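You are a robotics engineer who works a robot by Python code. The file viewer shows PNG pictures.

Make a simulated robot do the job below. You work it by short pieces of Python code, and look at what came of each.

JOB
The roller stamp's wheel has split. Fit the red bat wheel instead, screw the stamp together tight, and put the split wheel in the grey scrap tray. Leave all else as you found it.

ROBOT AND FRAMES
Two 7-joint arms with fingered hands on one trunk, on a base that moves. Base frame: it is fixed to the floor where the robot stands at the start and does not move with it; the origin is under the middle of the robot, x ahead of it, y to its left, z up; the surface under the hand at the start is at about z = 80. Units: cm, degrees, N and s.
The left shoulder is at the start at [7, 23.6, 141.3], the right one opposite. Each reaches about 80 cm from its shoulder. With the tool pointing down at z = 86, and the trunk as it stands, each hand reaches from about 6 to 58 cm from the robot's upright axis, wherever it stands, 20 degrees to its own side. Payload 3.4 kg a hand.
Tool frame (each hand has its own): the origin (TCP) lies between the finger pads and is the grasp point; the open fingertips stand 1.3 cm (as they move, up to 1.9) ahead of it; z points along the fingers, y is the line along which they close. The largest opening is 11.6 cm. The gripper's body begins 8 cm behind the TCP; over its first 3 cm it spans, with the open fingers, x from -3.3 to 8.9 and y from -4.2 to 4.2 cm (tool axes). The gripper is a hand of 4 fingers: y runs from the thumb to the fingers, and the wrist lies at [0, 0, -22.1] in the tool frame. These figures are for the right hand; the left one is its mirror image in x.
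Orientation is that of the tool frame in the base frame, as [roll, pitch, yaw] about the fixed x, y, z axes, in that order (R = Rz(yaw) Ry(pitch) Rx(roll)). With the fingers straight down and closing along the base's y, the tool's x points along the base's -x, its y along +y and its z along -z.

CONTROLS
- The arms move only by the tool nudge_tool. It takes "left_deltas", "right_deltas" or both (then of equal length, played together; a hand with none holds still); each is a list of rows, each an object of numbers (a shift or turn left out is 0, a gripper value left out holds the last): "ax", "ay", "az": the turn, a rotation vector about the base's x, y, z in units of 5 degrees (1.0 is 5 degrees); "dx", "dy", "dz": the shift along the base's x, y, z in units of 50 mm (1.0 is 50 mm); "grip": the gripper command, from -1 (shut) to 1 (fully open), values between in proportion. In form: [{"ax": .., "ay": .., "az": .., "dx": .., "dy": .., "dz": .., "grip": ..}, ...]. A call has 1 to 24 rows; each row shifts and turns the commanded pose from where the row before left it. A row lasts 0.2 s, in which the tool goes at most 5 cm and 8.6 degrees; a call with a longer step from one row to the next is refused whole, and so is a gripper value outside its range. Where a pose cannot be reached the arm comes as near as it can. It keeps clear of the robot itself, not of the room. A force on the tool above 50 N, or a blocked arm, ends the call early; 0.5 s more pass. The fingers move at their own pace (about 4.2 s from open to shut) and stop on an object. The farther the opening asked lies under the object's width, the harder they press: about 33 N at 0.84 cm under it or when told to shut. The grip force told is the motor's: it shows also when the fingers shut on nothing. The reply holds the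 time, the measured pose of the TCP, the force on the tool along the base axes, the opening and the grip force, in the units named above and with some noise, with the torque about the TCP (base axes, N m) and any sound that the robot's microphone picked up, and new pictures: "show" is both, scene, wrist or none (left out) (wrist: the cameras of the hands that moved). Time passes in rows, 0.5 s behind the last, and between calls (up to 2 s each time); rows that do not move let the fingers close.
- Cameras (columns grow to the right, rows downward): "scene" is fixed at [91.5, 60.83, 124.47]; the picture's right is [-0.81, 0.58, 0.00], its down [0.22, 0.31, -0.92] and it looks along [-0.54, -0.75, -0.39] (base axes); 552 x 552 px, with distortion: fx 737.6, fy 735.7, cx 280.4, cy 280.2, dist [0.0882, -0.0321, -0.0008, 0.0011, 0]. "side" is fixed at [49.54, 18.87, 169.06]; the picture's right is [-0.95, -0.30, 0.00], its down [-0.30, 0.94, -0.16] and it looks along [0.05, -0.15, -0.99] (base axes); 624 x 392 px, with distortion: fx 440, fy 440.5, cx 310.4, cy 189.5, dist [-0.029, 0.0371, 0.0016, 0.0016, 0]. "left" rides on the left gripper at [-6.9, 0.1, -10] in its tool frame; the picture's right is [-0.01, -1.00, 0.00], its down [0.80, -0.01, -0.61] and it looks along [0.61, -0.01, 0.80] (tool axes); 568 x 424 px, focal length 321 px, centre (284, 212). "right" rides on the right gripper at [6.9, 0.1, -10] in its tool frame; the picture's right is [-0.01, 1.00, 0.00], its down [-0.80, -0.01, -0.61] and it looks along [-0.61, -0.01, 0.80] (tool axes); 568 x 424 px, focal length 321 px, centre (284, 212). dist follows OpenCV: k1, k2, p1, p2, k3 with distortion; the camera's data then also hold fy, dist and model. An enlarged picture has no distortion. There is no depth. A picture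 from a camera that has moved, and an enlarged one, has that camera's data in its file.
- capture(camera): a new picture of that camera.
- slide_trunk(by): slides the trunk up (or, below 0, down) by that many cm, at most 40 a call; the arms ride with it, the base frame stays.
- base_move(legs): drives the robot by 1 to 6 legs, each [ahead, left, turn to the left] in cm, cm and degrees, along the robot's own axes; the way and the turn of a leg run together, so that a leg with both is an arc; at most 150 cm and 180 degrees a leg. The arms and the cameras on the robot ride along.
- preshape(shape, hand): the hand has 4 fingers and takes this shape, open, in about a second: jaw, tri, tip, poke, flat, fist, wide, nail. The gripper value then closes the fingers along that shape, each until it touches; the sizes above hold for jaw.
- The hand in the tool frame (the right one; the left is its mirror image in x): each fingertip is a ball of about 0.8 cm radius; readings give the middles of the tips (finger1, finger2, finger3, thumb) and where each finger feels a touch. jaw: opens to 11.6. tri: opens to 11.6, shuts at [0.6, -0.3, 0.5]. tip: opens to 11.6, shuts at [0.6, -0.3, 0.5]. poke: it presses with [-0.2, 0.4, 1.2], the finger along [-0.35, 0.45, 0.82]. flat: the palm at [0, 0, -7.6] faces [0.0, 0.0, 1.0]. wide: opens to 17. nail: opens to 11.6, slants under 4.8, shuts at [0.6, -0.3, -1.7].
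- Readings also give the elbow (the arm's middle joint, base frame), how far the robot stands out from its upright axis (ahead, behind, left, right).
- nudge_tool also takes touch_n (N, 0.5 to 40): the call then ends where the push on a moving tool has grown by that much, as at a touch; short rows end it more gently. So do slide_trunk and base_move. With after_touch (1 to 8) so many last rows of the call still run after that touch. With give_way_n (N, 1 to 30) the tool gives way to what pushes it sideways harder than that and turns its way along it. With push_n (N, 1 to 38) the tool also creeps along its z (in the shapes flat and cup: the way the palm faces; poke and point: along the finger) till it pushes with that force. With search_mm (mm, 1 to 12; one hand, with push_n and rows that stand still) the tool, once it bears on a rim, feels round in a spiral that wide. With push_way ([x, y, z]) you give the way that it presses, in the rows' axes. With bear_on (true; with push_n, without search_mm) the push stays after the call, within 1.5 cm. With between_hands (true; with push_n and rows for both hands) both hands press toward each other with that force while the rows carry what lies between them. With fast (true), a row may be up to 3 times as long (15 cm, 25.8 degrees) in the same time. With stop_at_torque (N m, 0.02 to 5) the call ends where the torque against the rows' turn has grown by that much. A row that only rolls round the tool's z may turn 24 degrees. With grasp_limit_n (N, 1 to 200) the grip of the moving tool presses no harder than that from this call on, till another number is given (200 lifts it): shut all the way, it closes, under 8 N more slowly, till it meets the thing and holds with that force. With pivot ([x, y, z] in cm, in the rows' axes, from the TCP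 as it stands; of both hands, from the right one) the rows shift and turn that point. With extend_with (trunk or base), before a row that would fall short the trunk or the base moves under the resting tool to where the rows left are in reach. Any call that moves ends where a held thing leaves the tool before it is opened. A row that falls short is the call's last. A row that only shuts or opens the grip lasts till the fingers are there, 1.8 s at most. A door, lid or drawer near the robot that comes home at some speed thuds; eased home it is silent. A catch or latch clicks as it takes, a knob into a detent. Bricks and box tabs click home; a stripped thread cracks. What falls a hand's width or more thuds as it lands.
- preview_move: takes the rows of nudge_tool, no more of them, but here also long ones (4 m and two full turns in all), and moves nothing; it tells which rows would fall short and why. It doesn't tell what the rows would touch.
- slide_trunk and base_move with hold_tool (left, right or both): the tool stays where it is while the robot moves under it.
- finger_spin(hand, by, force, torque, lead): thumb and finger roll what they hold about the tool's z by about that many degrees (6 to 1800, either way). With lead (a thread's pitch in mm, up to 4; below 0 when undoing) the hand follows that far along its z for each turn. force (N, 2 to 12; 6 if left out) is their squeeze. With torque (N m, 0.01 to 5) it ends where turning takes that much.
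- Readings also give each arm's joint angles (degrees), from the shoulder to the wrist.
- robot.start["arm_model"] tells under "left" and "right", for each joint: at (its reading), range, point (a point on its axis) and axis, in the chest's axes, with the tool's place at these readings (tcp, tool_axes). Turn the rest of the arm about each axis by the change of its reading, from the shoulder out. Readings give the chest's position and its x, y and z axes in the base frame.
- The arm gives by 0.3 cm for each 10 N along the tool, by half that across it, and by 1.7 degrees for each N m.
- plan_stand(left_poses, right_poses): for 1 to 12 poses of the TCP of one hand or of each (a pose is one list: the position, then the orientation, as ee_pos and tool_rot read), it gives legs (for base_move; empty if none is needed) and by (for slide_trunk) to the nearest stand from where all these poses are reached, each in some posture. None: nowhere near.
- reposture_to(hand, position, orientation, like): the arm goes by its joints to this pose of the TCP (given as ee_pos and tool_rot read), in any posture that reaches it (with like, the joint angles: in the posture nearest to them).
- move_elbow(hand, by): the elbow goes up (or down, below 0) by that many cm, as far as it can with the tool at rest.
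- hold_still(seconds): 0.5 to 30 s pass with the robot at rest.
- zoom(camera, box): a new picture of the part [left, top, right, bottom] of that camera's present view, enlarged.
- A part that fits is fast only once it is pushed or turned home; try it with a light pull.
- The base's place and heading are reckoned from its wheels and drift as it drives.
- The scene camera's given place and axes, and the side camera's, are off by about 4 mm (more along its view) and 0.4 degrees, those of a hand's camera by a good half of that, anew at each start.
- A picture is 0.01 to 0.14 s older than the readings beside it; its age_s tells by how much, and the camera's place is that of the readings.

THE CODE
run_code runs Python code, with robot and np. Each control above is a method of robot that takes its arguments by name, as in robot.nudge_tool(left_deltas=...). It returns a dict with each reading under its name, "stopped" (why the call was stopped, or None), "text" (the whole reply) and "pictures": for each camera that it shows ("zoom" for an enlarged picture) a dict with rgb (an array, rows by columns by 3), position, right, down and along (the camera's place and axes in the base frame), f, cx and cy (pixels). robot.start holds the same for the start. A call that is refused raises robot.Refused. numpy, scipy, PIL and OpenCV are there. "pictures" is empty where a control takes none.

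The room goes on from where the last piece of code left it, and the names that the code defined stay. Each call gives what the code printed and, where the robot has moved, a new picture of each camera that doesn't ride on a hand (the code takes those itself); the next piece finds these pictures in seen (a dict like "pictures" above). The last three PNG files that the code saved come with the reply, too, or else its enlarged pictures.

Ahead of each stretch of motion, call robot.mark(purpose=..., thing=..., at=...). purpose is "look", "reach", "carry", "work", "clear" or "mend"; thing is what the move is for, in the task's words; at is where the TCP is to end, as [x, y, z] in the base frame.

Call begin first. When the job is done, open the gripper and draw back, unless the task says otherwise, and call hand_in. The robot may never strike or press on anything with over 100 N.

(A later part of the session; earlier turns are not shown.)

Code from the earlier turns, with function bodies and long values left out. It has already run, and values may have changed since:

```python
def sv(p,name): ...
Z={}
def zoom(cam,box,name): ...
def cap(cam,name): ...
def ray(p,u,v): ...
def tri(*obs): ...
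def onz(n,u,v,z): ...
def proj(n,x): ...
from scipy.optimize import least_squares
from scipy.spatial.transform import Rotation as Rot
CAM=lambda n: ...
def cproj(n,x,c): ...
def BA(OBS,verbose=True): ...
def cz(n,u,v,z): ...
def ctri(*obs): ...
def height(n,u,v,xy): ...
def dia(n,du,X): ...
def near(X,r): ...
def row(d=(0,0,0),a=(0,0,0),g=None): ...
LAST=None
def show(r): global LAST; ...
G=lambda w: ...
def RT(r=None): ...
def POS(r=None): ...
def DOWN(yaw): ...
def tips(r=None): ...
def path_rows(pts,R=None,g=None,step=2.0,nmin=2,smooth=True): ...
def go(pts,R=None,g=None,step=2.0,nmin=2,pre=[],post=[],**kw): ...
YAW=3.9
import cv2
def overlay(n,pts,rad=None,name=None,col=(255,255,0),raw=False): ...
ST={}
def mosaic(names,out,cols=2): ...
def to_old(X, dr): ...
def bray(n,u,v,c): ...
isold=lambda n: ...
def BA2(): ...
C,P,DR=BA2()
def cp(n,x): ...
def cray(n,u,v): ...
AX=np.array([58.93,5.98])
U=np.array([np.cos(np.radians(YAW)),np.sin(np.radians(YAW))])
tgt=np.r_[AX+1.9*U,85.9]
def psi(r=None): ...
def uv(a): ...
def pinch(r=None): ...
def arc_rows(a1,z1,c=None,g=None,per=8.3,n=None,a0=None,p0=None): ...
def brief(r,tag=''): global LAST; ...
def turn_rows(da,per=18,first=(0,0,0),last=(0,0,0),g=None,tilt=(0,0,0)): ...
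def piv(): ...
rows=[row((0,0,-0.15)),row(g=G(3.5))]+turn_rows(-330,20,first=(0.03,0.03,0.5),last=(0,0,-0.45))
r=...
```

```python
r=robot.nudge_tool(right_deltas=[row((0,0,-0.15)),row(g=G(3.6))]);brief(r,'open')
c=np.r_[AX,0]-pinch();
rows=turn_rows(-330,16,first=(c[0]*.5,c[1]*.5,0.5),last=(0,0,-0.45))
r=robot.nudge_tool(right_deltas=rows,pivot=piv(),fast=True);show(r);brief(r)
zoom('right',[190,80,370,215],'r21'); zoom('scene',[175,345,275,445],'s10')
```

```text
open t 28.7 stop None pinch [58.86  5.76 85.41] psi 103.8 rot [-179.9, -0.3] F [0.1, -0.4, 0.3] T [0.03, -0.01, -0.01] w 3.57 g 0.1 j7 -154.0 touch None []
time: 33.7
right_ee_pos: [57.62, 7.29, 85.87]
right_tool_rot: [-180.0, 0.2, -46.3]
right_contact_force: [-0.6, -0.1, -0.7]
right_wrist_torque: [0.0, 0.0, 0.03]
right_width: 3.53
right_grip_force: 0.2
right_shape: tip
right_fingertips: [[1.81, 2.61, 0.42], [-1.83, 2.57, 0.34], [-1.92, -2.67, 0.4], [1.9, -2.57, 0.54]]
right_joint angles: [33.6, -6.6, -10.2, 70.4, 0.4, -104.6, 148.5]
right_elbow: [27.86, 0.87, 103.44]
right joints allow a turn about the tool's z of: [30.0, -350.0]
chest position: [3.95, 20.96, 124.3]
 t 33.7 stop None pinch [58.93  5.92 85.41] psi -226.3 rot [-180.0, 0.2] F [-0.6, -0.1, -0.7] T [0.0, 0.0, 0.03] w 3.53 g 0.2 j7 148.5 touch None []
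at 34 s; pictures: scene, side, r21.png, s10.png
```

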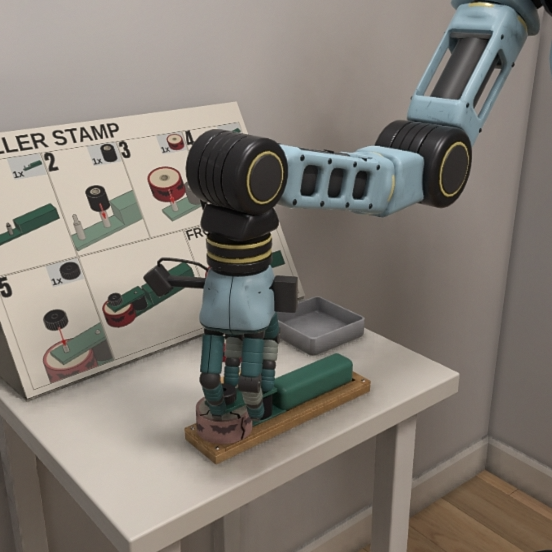

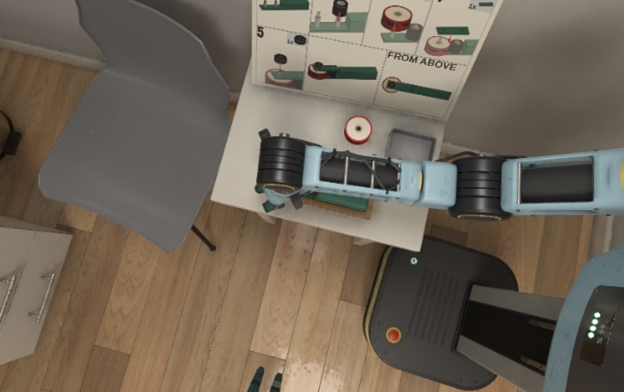

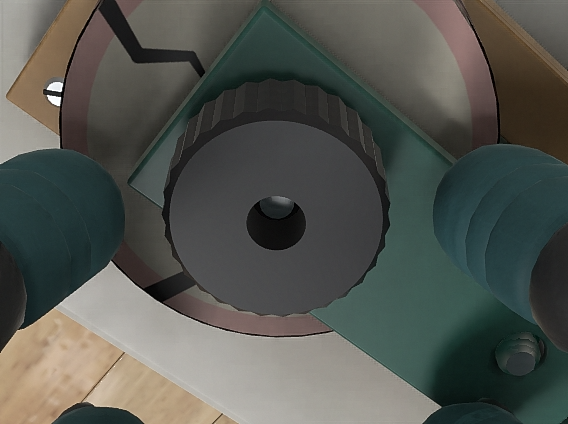

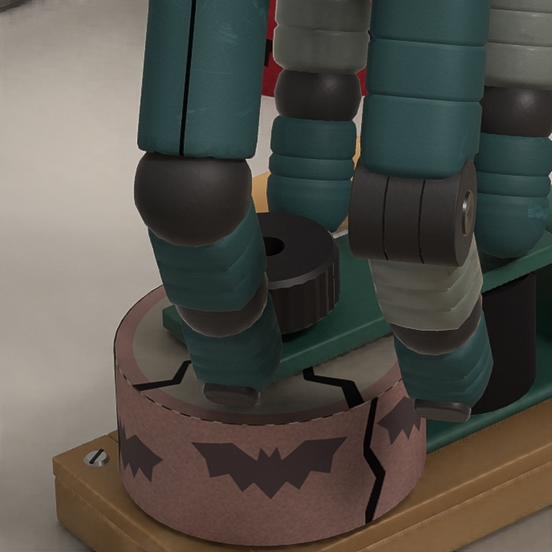

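```python
print('nut z',height('s10',268,246,AX),height('s1',195,166,AX))
def unscrew(zp,lift=0.45,wind=True,tag=''):
    r=robot.nudge_tool(right_deltas=[row(g=G(1.6))],grasp_limit_n=10);brief(r,'grip')
    c=np.r_[AX,0]-pinch()
    r=robot.nudge_tool(right_deltas=turn_rows(104-psi(),14.5,first=(c[0]*.4,c[1]*.4,-0.04)),pivot=piv(),fast=True);brief(r,'turn')
    zoom('right',[190,80,370,215],'rA'+tag)
    if r['stopped'] or not wind: return not r['stopped']
    return windback(zp,lift,tag)
def windback(zp,lift,tag):
    r=robot.nudge_tool(right_deltas=[row(g=G(3.6))]);brief(r,'open')
    c=np.r_[AX,zp]-pinch()
    r=robot.nudge_tool(right_deltas=turn_rows(-226-psi(),18,first=(c[0]*.4,c[1]*.4,c[2]+lift),last=(0,0,-lift)),pivot=piv(),fast=True);brief(r,'back')
    zoom('right',[190,80,370,215],'rB'+tag); zoom('scene',[175,345,275,445],'sB'+tag)
    return not r['stopped']
unscrew(85.5,tag='1')
```

```text
nut z 85.97 85.91
grip t 34.9 stop None pinch [58.99  5.93 85.42] psi -226.1 rot [180.0, 0.2] F [0.1, -0.2, 0.0] T [0.06, 0.03, 0.02] w 1.8 g 9.3 j7 148.4 touch [[1.82, 1.23, 0.39], None, None, [1.91, -1.21, 0.41]] []
turn t 40.3 stop None pinch [58.94  6.05 85.67] psi 104.1 rot [179.9, 0.0] F [-0.2, -0.2, 1.7] T [-0.03, -0.04, -0.04] w 1.85 g 9.2 j7 -154.3 touch [[1.85, 1.29, 0.47], None, None, [1.86, -1.24, 0.41]] []
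open t 41.4 stop None pinch [59.    6.15 85.4 ] psi 104.1 rot [180.0, 0.0] F [-0.4, 0.0, 0.4] T [0.0, 0.03, 0.04] w 3.59 g 0.0 j7 -154.3 touch None []
back t 46.0 stop None pinch [58.87  5.97 85.44] psi -226.1 rot [-179.9, 0.2] F [-0.4, -0.2, -0.1] T [-0.01, 0.03, 0.01] w 3.6 g 0.1 j7 148.1 touch None []
at 46 s; pictures: scene, side, rA1.png, rB1.png, sB1.png
```

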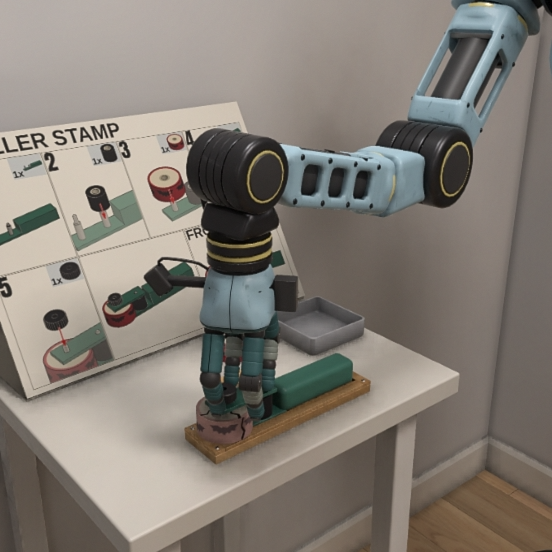

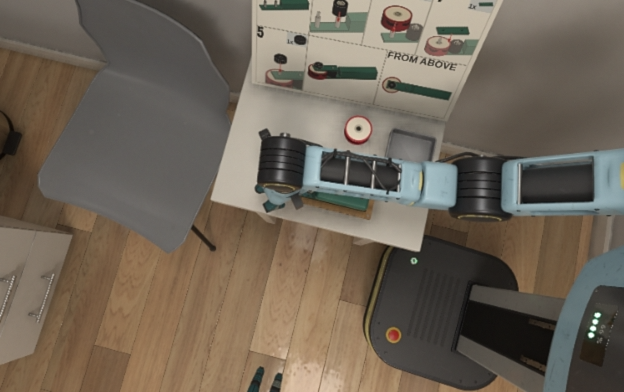

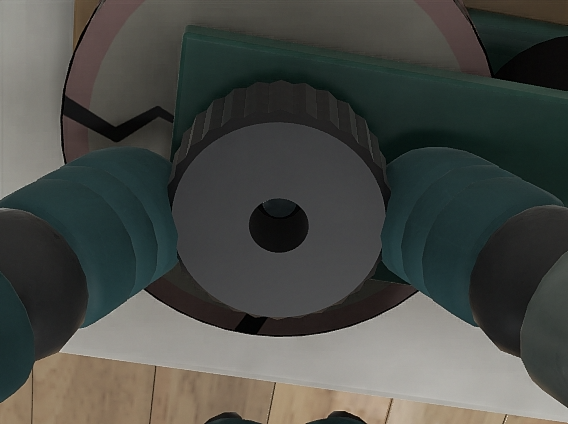

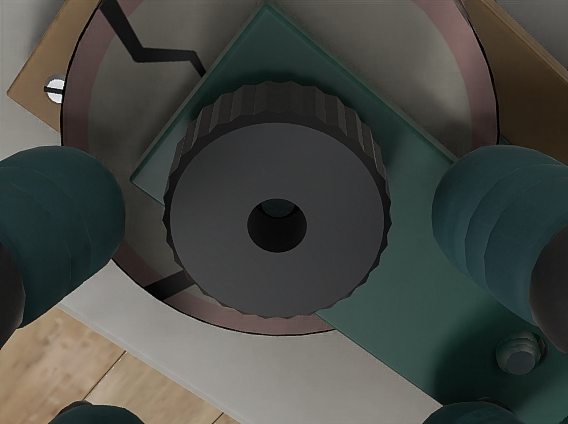

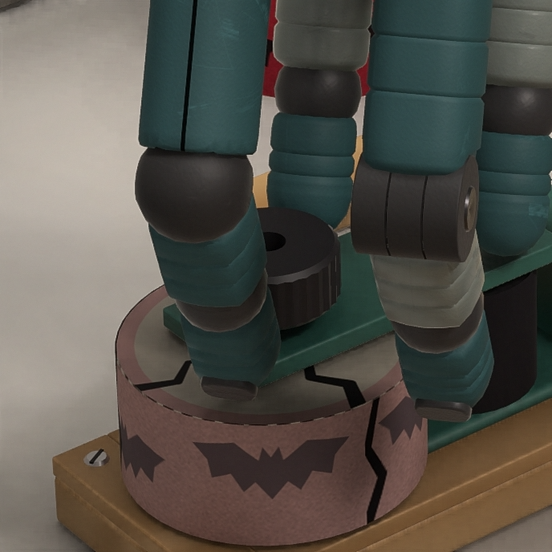

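```python
def gray(n):return cv2.cvtColor(Z[n]['rgb'],cv2.COLOR_RGB2GRAY).astype(np.float32)
def match(n0,box,n1,sr=(8,70)):
    x0,y0,x1,y1=box;t=Z[n0]['rgb'][y0:y1,x0:x1];X0=max(0,x0-sr[0]);Y0=max(0,y0-sr[1])
    m=cv2.matchTemplate(Z[n1]['rgb'][Y0:y1+12,X0:x1+sr[0]],t,cv2.TM_CCOEFF_NORMED);_,mx,_,l=cv2.minMaxLoc(m)
    return l[0]+X0-x0,l[1]+Y0-y0,round(mx,2)
def nutz(n):
    d=match('s10',(280,228,332,312),n);w=match('s10',(200,440,400,520),n,(8,12))
    z=height(n,268+d[0],246+d[1],AX);print(n,'nut shift',d,'wheel shift',w,'nut top z',z);return z
zn=nutz('sB1')
for k in (2,3,4):
    if not unscrew(zn+0.09-0.5,lift=max(0,0.55-0.1*k),tag=str(k)):break
    z2=nutz('sB%d'%k)
    ok=0.05<z2-zn<0.14;zn=z2
    if not ok:break
```

```text
sB1 nut shift (2, -5, 0.94) wheel shift (2, 0, 0.99) nut top z 86.07
grip t 47.4 stop None pinch [58.92  5.97 85.48] psi -225.9 rot [180.0, 0.2] F [0.3, 0.6, 0.4] T [0.01, 0.05, 0.04] w 1.85 g 9.6 j7 147.9 touch [[1.77, 1.35, 0.51], None, None, [1.92, -1.14, 0.46]] []
turn t 52.7 stop None pinch [58.83  5.93 85.6 ] psi 104.1 rot [180.0, -0.2] F [2.6, 0.4, 2.4] T [-0.04, -0.07, 0.02] w 1.94 g 9.9 j7 -154.0 touch [[1.81, 1.32, 0.39], None, None, [1.88, -1.19, 0.37]] []
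open t 53.8 stop None pinch [58.88  5.96 85.43] psi 103.8 rot [180.0, -0.1] F [-0.3, -0.1, 0.0] T [-0.03, -0.01, -0.01] w 3.71 g 0.0 j7 -154.0 touch None []
back t 58.3 stop None pinch [58.92  5.96 85.84] psi -225.6 rot [-179.7, 0.2] F [0.3, 0.0, 0.6] T [-0.02, 0.0, -0.01] w 3.72 g 0.1 j7 147.9 touch None []
sB2 nut shift (3, -10, 0.83) wheel shift (2, 0, 0.98) nut top z 86.17
grip t 59.8 stop None pinch [58.94  5.95 85.84] psi -225.4 rot [-179.8, 0.1] F [0.1, 0.2, -0.3] T [0.0, 0.0, 0.03] w 1.81 g 8.9 j7 147.7 touch [[1.78, 1.24, 0.51], None, None, [2.02, -1.14, 0.41]] []
turn t 65.1 stop None pinch [58.88  5.94 85.8 ] psi 103.9 rot [-179.9, -0.3] F [2.5, 1.2, 2.9] T [-0.06, -0.02, 0.02] w 1.86 g 10.2 j7 -153.6 touch [[1.83, 1.34, 0.36], None, None, [2.0, -1.25, 0.39]] []
open t 66.3 stop None pinch [58.88  5.93 85.72] psi 103.8 rot [-180.0, -0.2] F [0.4, 0.3, -0.2] T [0.0, -0.02, -0.01] w 3.65 g 0.1 j7 -153.5 touch None []
back t 71.0 stop None pinch [58.8   5.98 85.72] psi -226.1 rot [-179.9, 0.1] F [0.6, -0.1, 0.7] T [0.03, 0.01, 0.01] w 3.65 g 0.0 j7 149.2 touch None []
sB3 nut shift (3, -14, 0.86) wheel shift (2, 1, 0.98) nut top z 86.25
grip t 72.4 stop None pinch [58.8   6.03 85.7 ] psi -226.0 rot [-179.8, 0.2] F [0.2, 0.8, 0.4] T [0.0, 0.02, -0.01] w 1.87 g 9.2 j7 149.1 touch [[1.86, 1.29, 0.45], None, None, [2.07, -1.08, 0.42]] []
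turn t 78.2 stop None pinch [58.93  6.   85.84] psi 104.0 rot [-179.7, -0.1] F [-0.3, 0.2, 2.3] T [-0.03, -0.01, -0.04] w 1.87 g 9.8 j7 -153.8 touch [[1.8, 1.25, 0.54], None, None, [1.89, -1.21, 0.4]] []
open t 79.4 stop None pinch [59.04  5.94 85.73] psi 104.0 rot [-179.7, 0.0] F [0.5, -0.2, 0.0] T [0.0, 0.0, -0.01] w 3.61 g 0.0 j7 -153.9 touch None []
back t 84.1 stop None pinch [58.9   5.85 85.84] psi -226.1 rot [-180.0, 0.1] F [-0.2, 0.5, -0.4] T [0.02, 0.0, -0.01] w 3.68 g 0.1 j7 148.9 touch None []
sB4 nut shift (0, -18, 0.87) wheel shift (1, 1, 0.98) nut top z 86.34
at 84 s; pictures: scene, side, rA4.png, rB4.png, sB4.png
```

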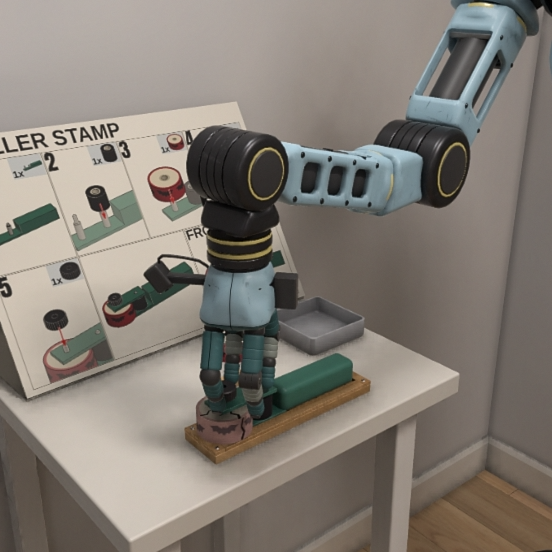

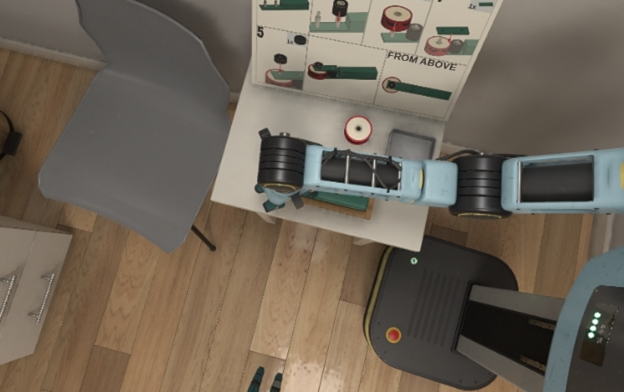

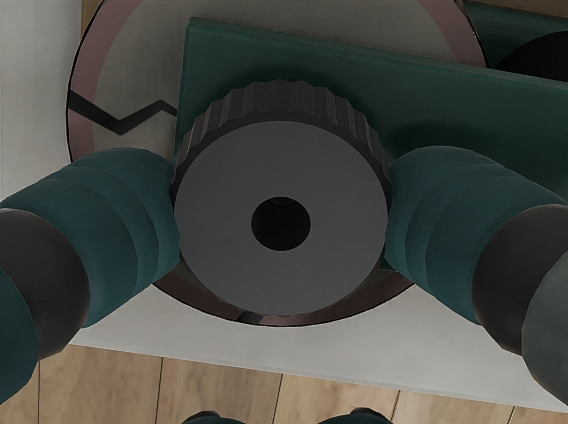

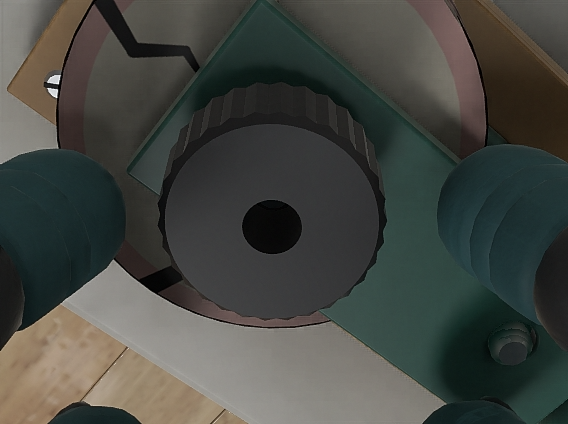

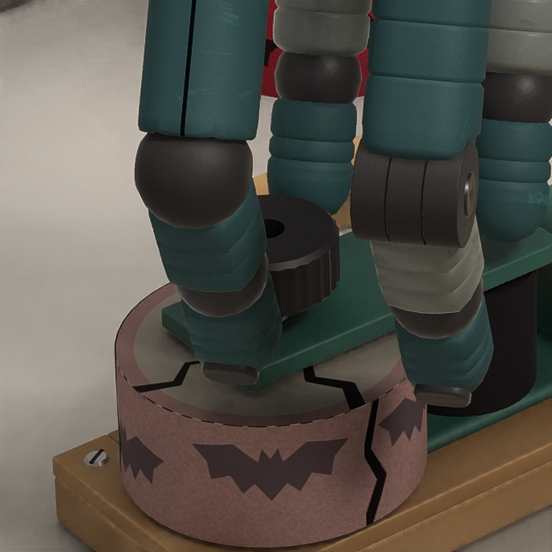

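```python
print('stud top',height('r8',290.5,256,AX),height('r8',290.5,284.5,AX))
for k in (5,6,7):
    if not unscrew(zn+0.09-0.52,lift=0,tag=str(k)):break
    z2=nutz('sB%d'%k)
    ok=0.06<z2-zn<0.13;zn=z2
    if not ok:break
```

```text
stud top 85.36 85.89
grip t 85.4 stop None pinch [58.87  5.96 85.82] psi -226.0 rot [-180.0, 0.1] F [0.1, -0.1, 1.3] T [-0.02, 0.0, 0.05] w 1.91 g 9.8 j7 148.9 touch [[1.94, 1.39, 0.3], None, None, [2.04, -1.3, 0.4]] []
turn t 90.8 stop None pinch [58.8   6.12 85.75] psi 104.1 rot [179.8, 0.1] F [-0.6, -0.5, -0.1] T [0.0, 0.0, -0.01] w 1.78 g 3.7 j7 -154.1 touch [[1.79, 1.36, 0.5], None, None, [1.91, -1.33, 0.51]] []
open t 92.2 stop None pinch [58.81  6.12 85.75] psi 104.0 rot [179.8, 0.1] F [0.0, 0.5, 0.7] T [0.01, -0.01, 0.02] w 3.51 g 0.0 j7 -154.0 touch None []
back t 96.8 stop None pinch [59.01  5.85 85.97] psi -226.2 rot [-179.7, 0.0] F [-1.0, -0.7, 0.5] T [-0.03, 0.03, 0.01] w 3.48 g 0.0 j7 150.0 touch None []
sB5 nut shift (1, -17, 0.89) wheel shift (0, 2, 0.97) nut top z 86.32
at 97 s; pictures: scene, side, rA5.png, rB5.png, sB5.png
```

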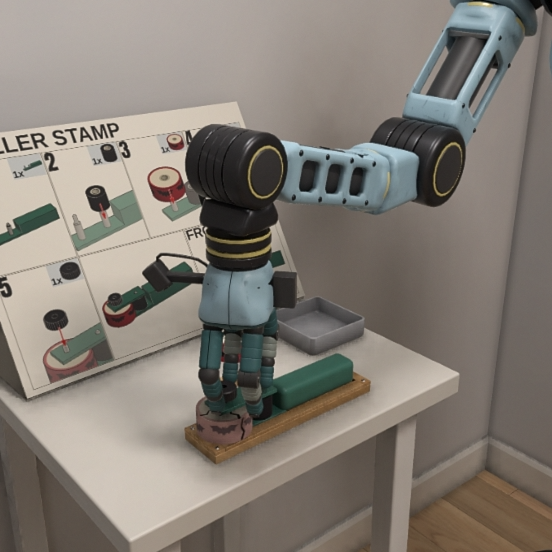

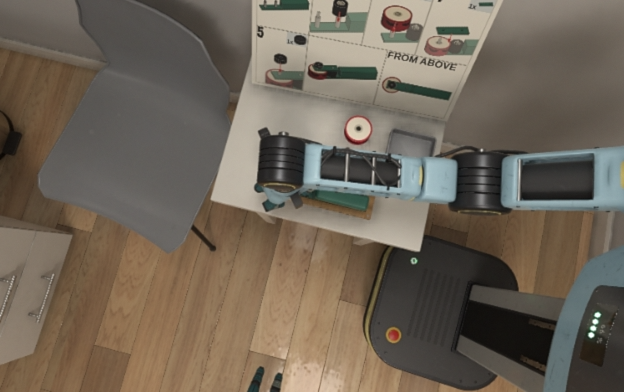

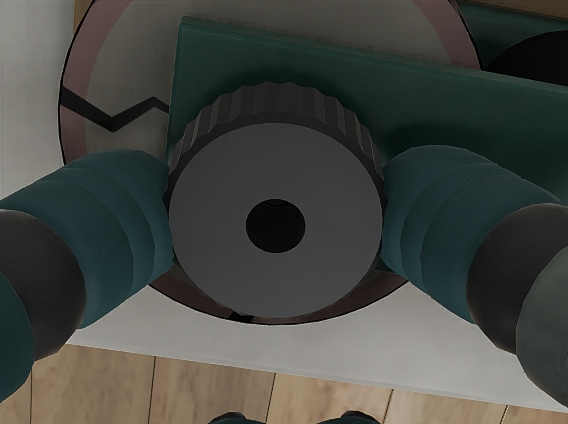

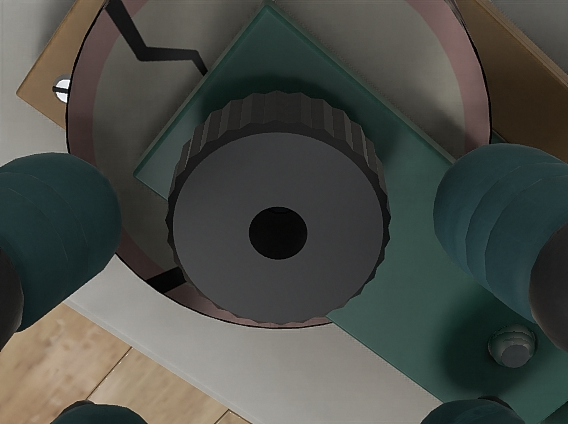

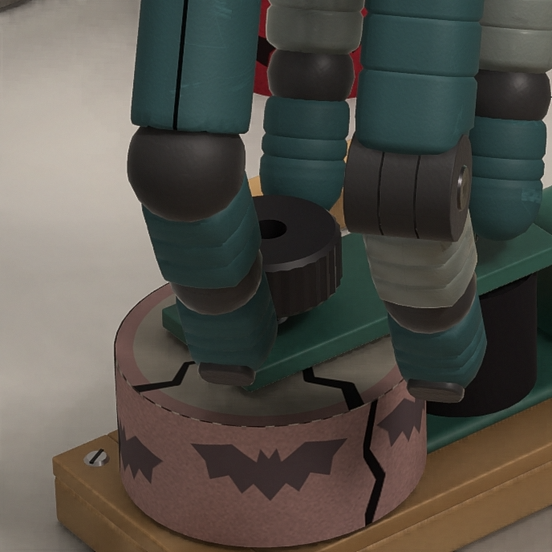

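```python
def intool(X,r=None): return RT(r).inv().apply(np.array(X)-POS(r)).round(2)
Xn=cz('rB5',278,233,86.32);print(Xn,intool(Xn))
robot.mark(purpose='carry',thing='nut of the roller stamp',at=np.r_[np.array([59,-4.5])+1.9*uv(-110),81.35].tolist())
r=robot.nudge_tool(right_deltas=[row((-0.05,0.06,0.03),g=G(3.0)),row(g=-1),row(),row()],grasp_limit_n=9);brief(r,'grip')
r=robot.nudge_tool(right_deltas=[row((0,0,0.15)),row((0,0,0.25)),row((0,0,0.2))]);brief(r,'lift')
zoom('right',[190,80,370,215],'r22'); zoom('scene',[175,345,275,445],'s11')
print(match('s10',(200,440,400,520),'s11',(8,40)))
```

```text
[58.9   5.87 86.32] [1.81 0.06 0.1 ]
grip t 99.6 stop None pinch [58.88  6.06 86.04] psi -226.1 rot [-179.8, 0.1] F [-1.1, 0.1, 0.0] T [0.04, 0.02, 0.04] w 1.43 g 8.8 j7 150.0 touch [[1.71, 1.29, 0.36], None, None, [1.81, -1.27, 0.41]] []
lift t 100.6 stop None pinch [58.86  6.01 86.55] psi -226.1 rot [-179.8, 0.1] F [-0.3, 0.4, 0.2] T [0.04, -0.05, 0.0] w 1.43 g 9.1 j7 150.0 touch [[1.83, 1.25, 0.44], None, None, [1.83, -1.29, 0.4]] []
(0, 3, 0.9)
at 101 s; pictures: scene, side, r22.png, s11.png
```

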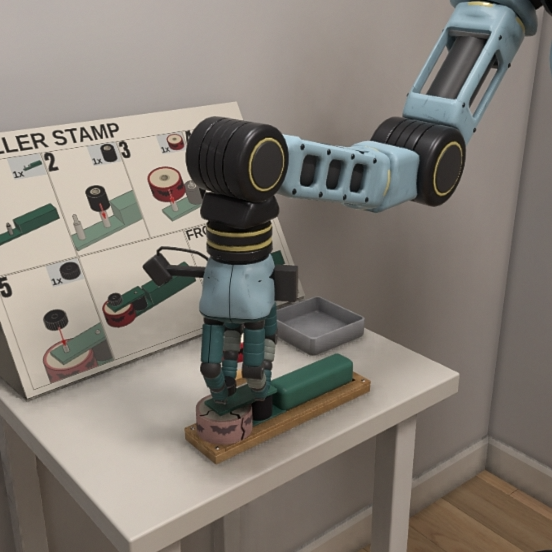

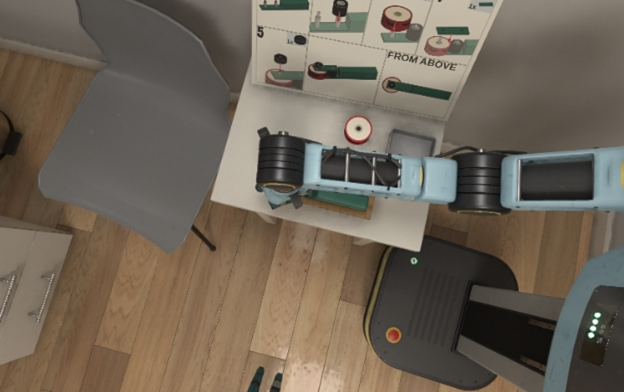

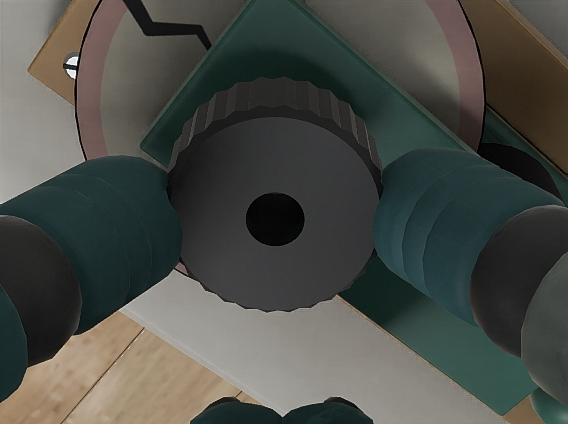

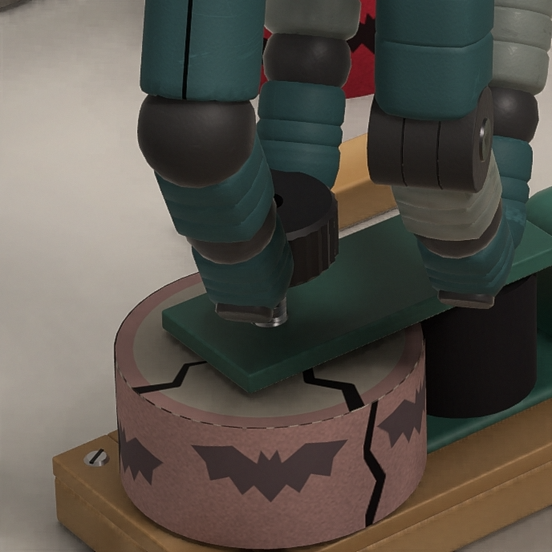

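```python
NP=np.array([59.0,-4.5]);a=-110
t=NP+1.9*uv(a);p=POS()
r=go([p+[0,-0.5,1.2],np.r_[t+[0,1.5],87.0],np.r_[t,83.5],np.r_[t,82.0]],DOWN(a),None,step=1.5)
if r and not r['stopped']:
    r=robot.nudge_tool(right_deltas=[row((0,0,-0.12))]*8,touch_n=2);brief(r,'down')
zoom('right',[190,80,370,215],'r23'); zoom('scene',[140,330,250,440],'s12')
```

```text
time: 105.4
right_ee_pos: [58.39, -6.3, 82.08]
right_tool_rot: [-179.7, 0.0, 69.9]
right_contact_force: [0.7, 1.2, 1.2]
right_wrist_torque: [-0.04, -0.03, 0.01]
right_width: 1.42
right_grip_force: 8.6
right_shape: tip
right_fingertips: [[1.9, 1.9, 0.45], [-1.94, 0.53, 0.38], [-1.91, -0.59, 0.5], [1.81, -1.74, 0.36]]
right_touch: [[1.8, 1.31, 0.42], -, -, [1.87, -1.34, 0.4]]
right_joint angles: [37.2, 22.1, -27.5, 64.8, 33.1, -92.7, 33.3]
right_elbow: [28.26, -12.25, 105.59]
right joints allow a turn about the tool's z of: [170.0, -210.0]
chest position: [3.88, 20.84, 124.28]
tips [[60.82, -5.17, 81.62], [58.22, -8.3, 81.7], [57.18, -7.89, 81.58], [57.38, -4.0, 81.73]]
down t 107.3 stop stopped in row 7 (right hand): the force on the tool changed by as much as was asked; the commanded pose now lies on the row's line, as far along as the tool got pinch [59.19 -4.61 81.09] psi -110.1 rot [-179.7, 0.0] F [-0.7, 0.4, 1.1] T [-0.02, 0.01, -0.01] w 1.44 g 9.0 j7 33.0 touch [[1.74, 1.28, 0.4], None, None, [1.87, -1.25, 0.37]] []
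at 107 s; pictures: scene, side, r23.png, s12.png
```

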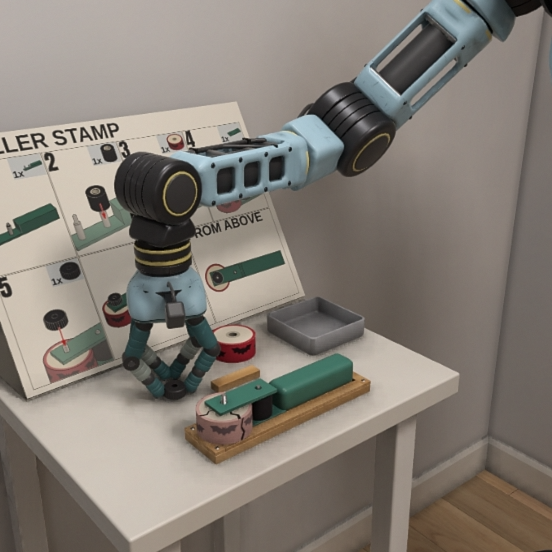

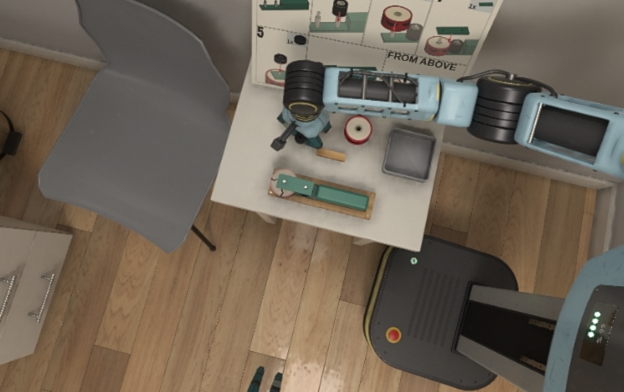

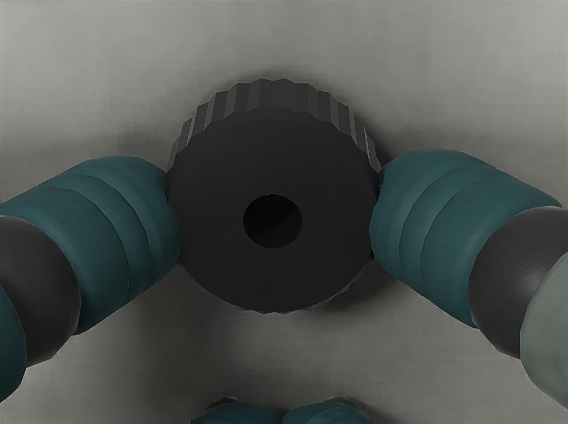

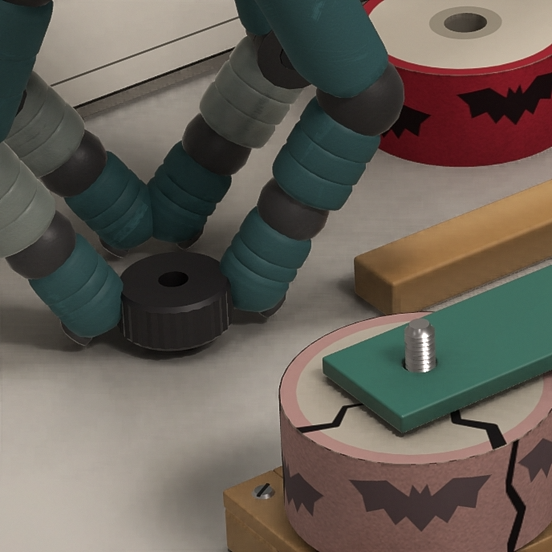

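```python
zoom('scene',[188,360,288,460],'s13'); zoom('side',[262,150,342,210],'t7')
print(match('s1',(330,100,500,200),'s13',(10,10)),match('s1',(120,360,330,440),'s13',(10,10)),match('t1',(300,190,420,310),'t7',(10,10)))
```

```text
(1, 0, 0.97) (0, 1, 0.97) (0, 0, 0.97)
at 107 s; pictures: s13.png, t7.png
```

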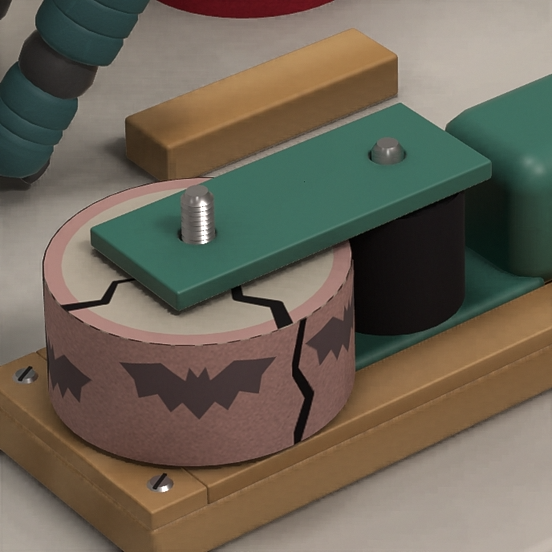

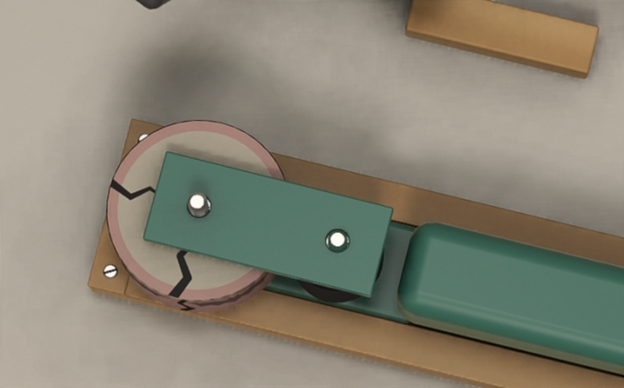

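```python
PIN=np.array([1.9,0,0.45])
def TILT(yaw,th): return Rot.from_euler('z',yaw,degrees=True)*Rot.from_euler('y',-th,degrees=True)*DOWN(0)
def prow(pts,R=None,g=None,step=2.0,nmin=2,off=PIN,gfrom=0):
    R0=RT();p0=POS()+R0.apply(off);W=np.array([p0]+[np.array(p,float) for p in pts])
    if len(W)>2:
        out=[W[0]]
        for i in range(1,len(W)-1):
            a,b,c=W[i-1],W[i],W[i+1];la,lc=np.linalg.norm(a-b),np.linalg.norm(c-b);k=min(2.0,la*.4,lc*.4)
            A=b+(a-b)/la*k;B=b+(c-b)/lc*k
            out+=[(1-t)**2*A+2*t*(1-t)*b+t*t*B for t in np.linspace(0,1,7)]
        W=np.array(out+[W[-1]])
    s=np.r_[0,np.cumsum(np.linalg.norm(np.diff(W,axis=0),axis=1))]
    rv=np.degrees((R*R0.inv()).as_rotvec()) if R is not None else np.zeros(3)
    n=int(min(24,max(nmin,np.ceil(1.3*s[-1]/step),np.ceil(1.3*np.linalg.norm(rv)/7.8))))
    t=np.linspace(0,1,n+1);e=0.4*t+0.6*(3*t*t-2*t**3)
    Q=np.stack([np.interp(e*s[-1],s,W[:,i]) for i in range(3)],1)
    Q=np.array([q-(Rot.from_rotvec(np.radians(rv*k))*R0).apply(off) for q,k in zip(Q,e)])
    return [row(Q[i+1]-Q[i],rv*(e[i+1]-e[i]),g if i>=gfrom else None) for i in range(n)]
def pgo(pts,R=None,g=None,step=2.0,nmin=2,off=PIN,pre=[],post=[],gfrom=0,**kw):
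    rows=pre+prow(pts,R,g,step,nmin,off,gfrom)+post
    pv=robot.preview_move(right_deltas=rows)
    if 'right hand would fall short' in pv:
        print('NOT MOVED',pv['text']);return None
    r=robot.nudge_tool(right_deltas=rows,**kw);brief(r,'go');print('  tcp',r['right_ee_pos'],'joints',r['right_joint angles'],'elbow',r['right_elbow']);return r
WAIST=np.r_[AX-3.08*U,84.27]
RP=TILT(YAW,35)
robot.mark(purpose='clear',thing='nut of the roller stamp',at=POS().tolist())
r=robot.nudge_tool(right_deltas=[row(g=G(3.8))]);brief(r,'open')
robot.mark(purpose='reach',thing='cover plate of the roller stamp',at=(WAIST-RP.apply(PIN)).tolist())
p=pinch()
pgo([p+[0,0,6.0],WAIST+[0.3,-1.5,3.6],WAIST+[0,0,1.6]],RP,G(3.8))
print(tips())
zoom('right',[160,50,400,230],'r24'); zoom('scene',[188,345,298,455],'s14')
```

```text
open t 108.5 stop None pinch [59.17 -4.61 81.08] psi -110.1 rot [-179.7, 0.0] F [-0.2, 0.0, -0.1] T [-0.02, -0.01, -0.03] w 3.8 g 0.1 j7 33.0 touch None []
go t 113.0 stop None pinch [55.83  5.85 85.79] psi 4.1 rot [179.8, 34.7] F [0.6, -0.2, -0.7] T [-0.02, -0.02, 0.01] w 3.8 g 0.0 j7 -35.7 touch None []
  tcp [57.13, 5.94, 87.24] joints [34.4, 39.6, -58.4, 106.1, 21.6, -69.7, -35.7] elbow [24.65, -18.4, 106.61]
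[[55.56  8.58 85.85]
 [58.84  8.75 87.86]
 [59.16  3.33 88.03]
 [56.12  3.12 85.87]]
at 113 s; pictures: scene, side, r24.png, s14.png
```

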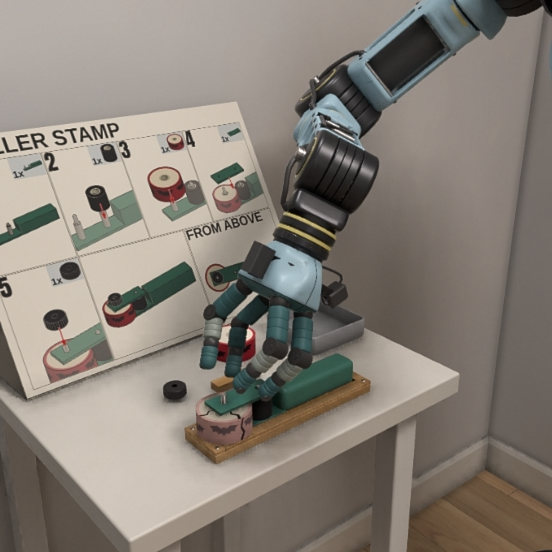

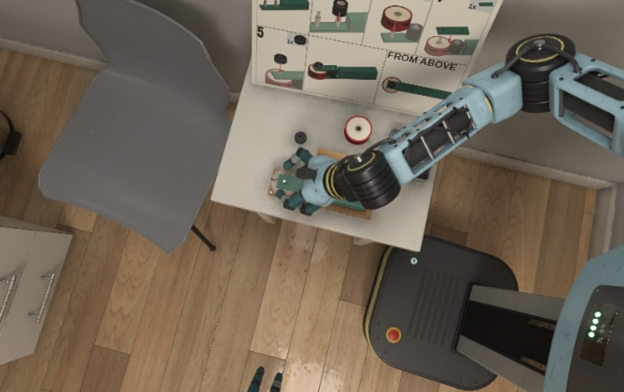

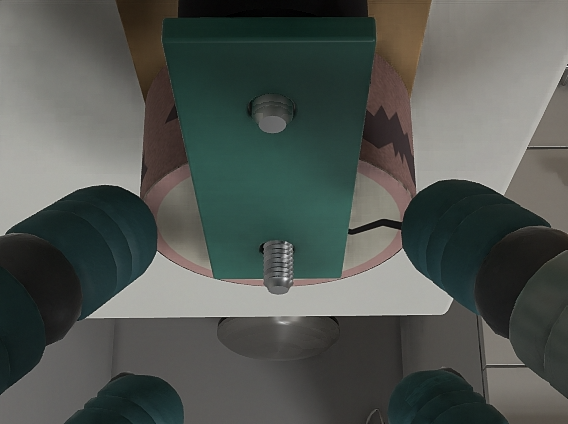

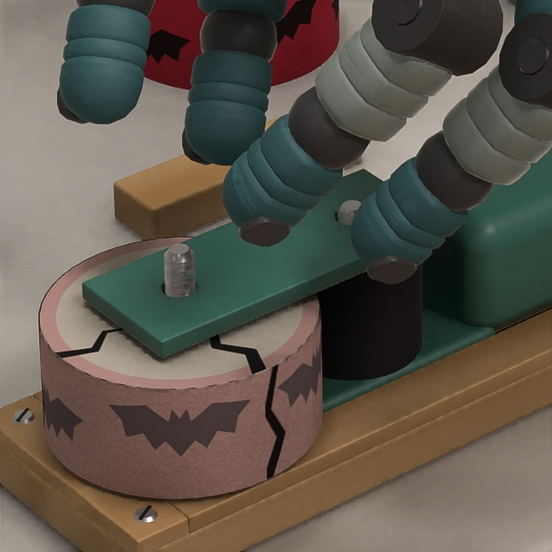

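```python
P['stud']=np.r_[AX,height('s13',197,190,AX)]
def fit_shift(n,obs):
    f=lambda d:np.concatenate([cp(n,np.array(X)-d)-[u,v] for X,u,v in obs])
    s=least_squares(f,np.zeros(3));return s.x.round(2),np.abs(s.fun).max().round(1)
obs=[(P['pin2'],272,124),(P['stud'],278,289),(P['pA'],214,278),(P['pB'],341,278),(P['pC'],377,41),(P['pD'],162,43),(P['hole2'],272,106)]
for X,u,v in obs:print(X.round(2),cp('r24',X).round(1),u,v)
print('true hand - reading',fit_shift('r24',obs))
T=POS()+RT().apply([[1.9,2.72,.5],[-1.9,2.72,.5],[-1.9,-2.72,.5],[1.9,-2.72,.5]])
overlay('s14',T,0.78)
```

```text
[54.6   5.69 84.78] [273.9 130.2] 272 124
[58.93  5.98 85.41] [279.3 294.4] 278 289
[60.41  4.67 84.42] [216.1 280.1] 214 278
[60.24  7.47 84.4 ] [343.8 278.4] 341 278
[53.12  6.99 84.46] [378.6  41.5] 377 41
[53.29  4.17 84.37] [160.9  37. ] 162 43
[54.59  5.69 84.47] [273.3 112. ] 272 106
true hand - reading (array([-0.18,  0.01,  0.17]), np.float64(6.2))
at 113 s; pictures: s14_o.png
```

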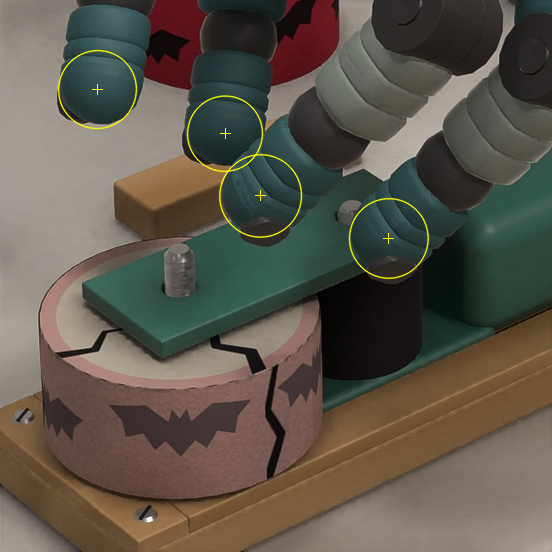

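```python
pgo([WAIST+[0.05,0,-0.03]],None,None,step=0.6,nmin=4)
print(tips())
zoom('scene',[188,345,298,455],'s15')
T=POS()+RT().apply([[1.9,2.72,.5],[-1.9,2.72,.5],[-1.9,-2.72,.5],[1.9,-2.72,.5]])
overlay('s15',T,0.78)
e=pinch()-WAIST;print('err',e)
if np.abs(e).max()<0.16:
    r=robot.nudge_tool(right_deltas=[row(g=G(1.5)),row()],grasp_limit_n=8);show(r);brief(r,'grip');print(tips())
zoom('right',[160,60,400,240],'r25'); zoom('scene',[188,345,298,455],'s16')
```

```text
go t 114.1 stop None pinch [55.92  5.87 84.3 ] psi 4.0 rot [179.8, 34.7] F [-0.2, 0.2, -0.3] T [0.02, 0.0, 0.03] w 3.8 g 0.1 j7 -35.5 touch None []
  tcp [57.22, 5.96, 85.75] joints [33.5, 38.9, -59.1, 103.8, 20.4, -67.5, -35.5] elbow [24.27, -17.95, 106.31]
[[55.66  8.6  84.36]
 [58.93  8.77 86.37]
 [59.25  3.35 86.54]
 [56.21  3.14 84.38]]
err [0.06003966 0.09995912 0.02840634]
time: 115.5
right_ee_pos: [57.24, 5.94, 85.75]
right_tool_rot: [179.8, 34.7, -176.0]
right_contact_force: [-0.4, 1.5, 0.0]
right_mean force: [0.18, 0.27, 0.12]
right_wrist_torque: [0.01, -0.04, -0.02]
right_width: 2.3
right_grip_force: 7.8
right_shape: tip
right_fingertips: [[1.92, 1.8, 0.38], [-1.9, 0.64, 0.11], [-1.92, -0.79, 0.11], [1.76, -2.09, 0.33]]
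right_touch: [[1.88, 1.31, 0.38], -, -, [1.89, -1.43, 0.37]]
right_joint angles: [33.5, 38.9, -59.1, 103.8, 20.3, -67.5, -35.5]
right_elbow: [24.27, -17.95, 106.31]
right joints allow a turn about the tool's z of: [190.0, -190.0]
chest position: [3.76, 20.89, 124.39]
grip t 115.5 stop None pinch [55.94  5.85 84.3 ] psi 4.0 rot [179.8, 34.7] F [-0.4, 1.5, 0.0] T [0.01, -0.04, -0.02] w 2.3 g 7.8 j7 -35.5 touch [[1.88, 1.31, 0.38], None, None, [1.89, -1.43, 0.37]] []
[[55.75  7.64 84.35]
 [58.81  6.69 86.74]
 [58.93  5.27 86.75]
 [56.13  3.77 84.47]]
at 116 s; pictures: scene, side, s15_o.png, r25.png, s16.png
```

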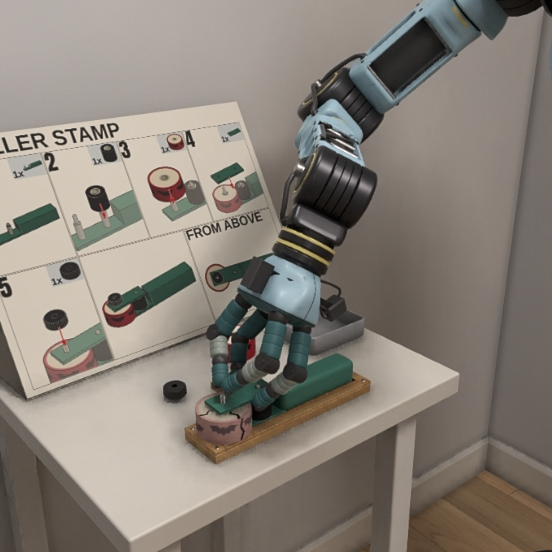

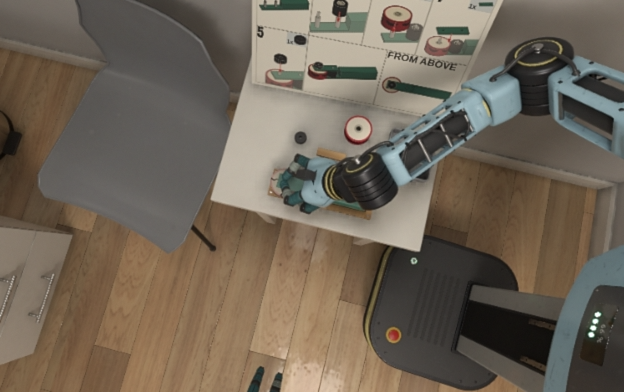

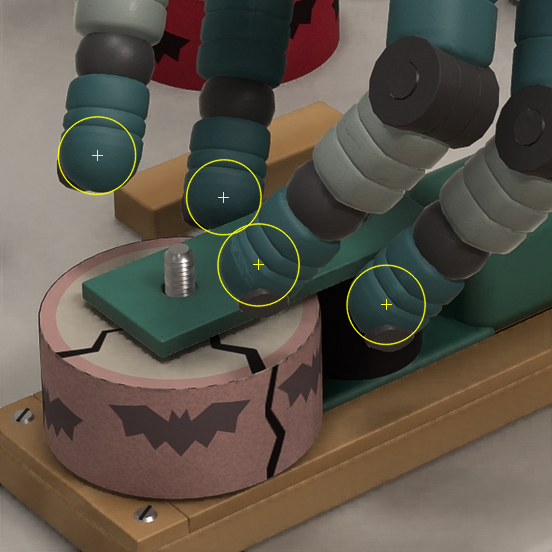

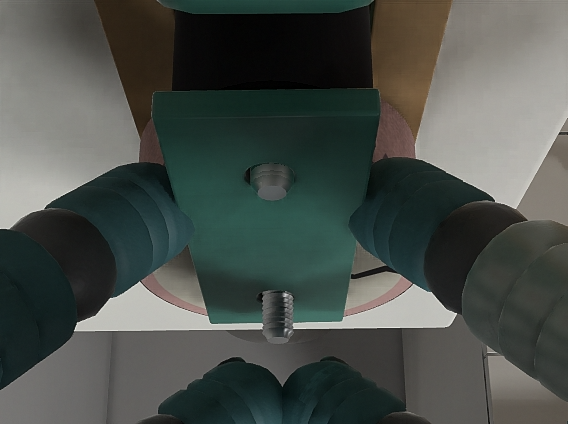

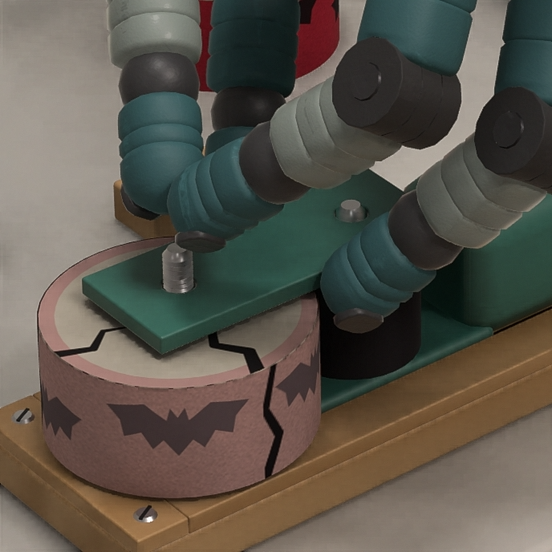

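```python
ST['plate_grip']=LAST
BLK=(P['bA']+P['bB']+P['bC']+P['bD'])/4;print(BLK)
PB=np.r_[BLK[:2]-0.85*U,81.2]
robot.mark(purpose='carry',thing='cover plate of the roller stamp',at=(PB-RP.apply(PIN)).tolist())
r=robot.nudge_tool(right_deltas=[row((0,0.03,0.1)),row((0,0,0.15)),row((0,0,0.2)),row((0,0,0.2))]);brief(r,'lift')
zoom('scene',[188,345,298,455],'s17');m=match('s15',(100,395,300,470),'s17',(8,50));print(m)
if abs(m[1])<5:
    r=robot.nudge_tool(right_deltas=[row((0,0,0.2)),row((0,0,0.3)),row((0,0,0.3)),row((0,0,0.3))]);brief(r,'lift')
    zoom('scene',[188,345,298,455],'s18')
zoom('right',[160,60,400,240],'r26'); ST['plate_up']=LAST
```

```text
[51.87957208 -2.9996679  80.9486201 ]
lift t 116.7 stop None pinch [55.74  5.84 84.87] psi 4.0 rot [179.8, 34.7] F [1.2, 0.3, -0.9] T [-0.01, -0.01, 0.01] w 2.3 g 7.9 j7 -35.5 touch [[1.84, 1.3, 0.44], None, None, [1.83, -1.5, 0.36]] []
(0, -2, 0.98)
lift t 117.9 stop None pinch [55.93  5.75 86.05] psi 4.0 rot [179.8, 34.7] F [-0.2, 0.4, -0.4] T [0.01, -0.02, 0.02] w 2.3 g 8.0 j7 -35.8 touch [[1.85, 1.31, 0.42], None, None, [1.77, -1.49, 0.41]] []
at 118 s; pictures: scene, side, s17.png, s18.png, r26.png
```

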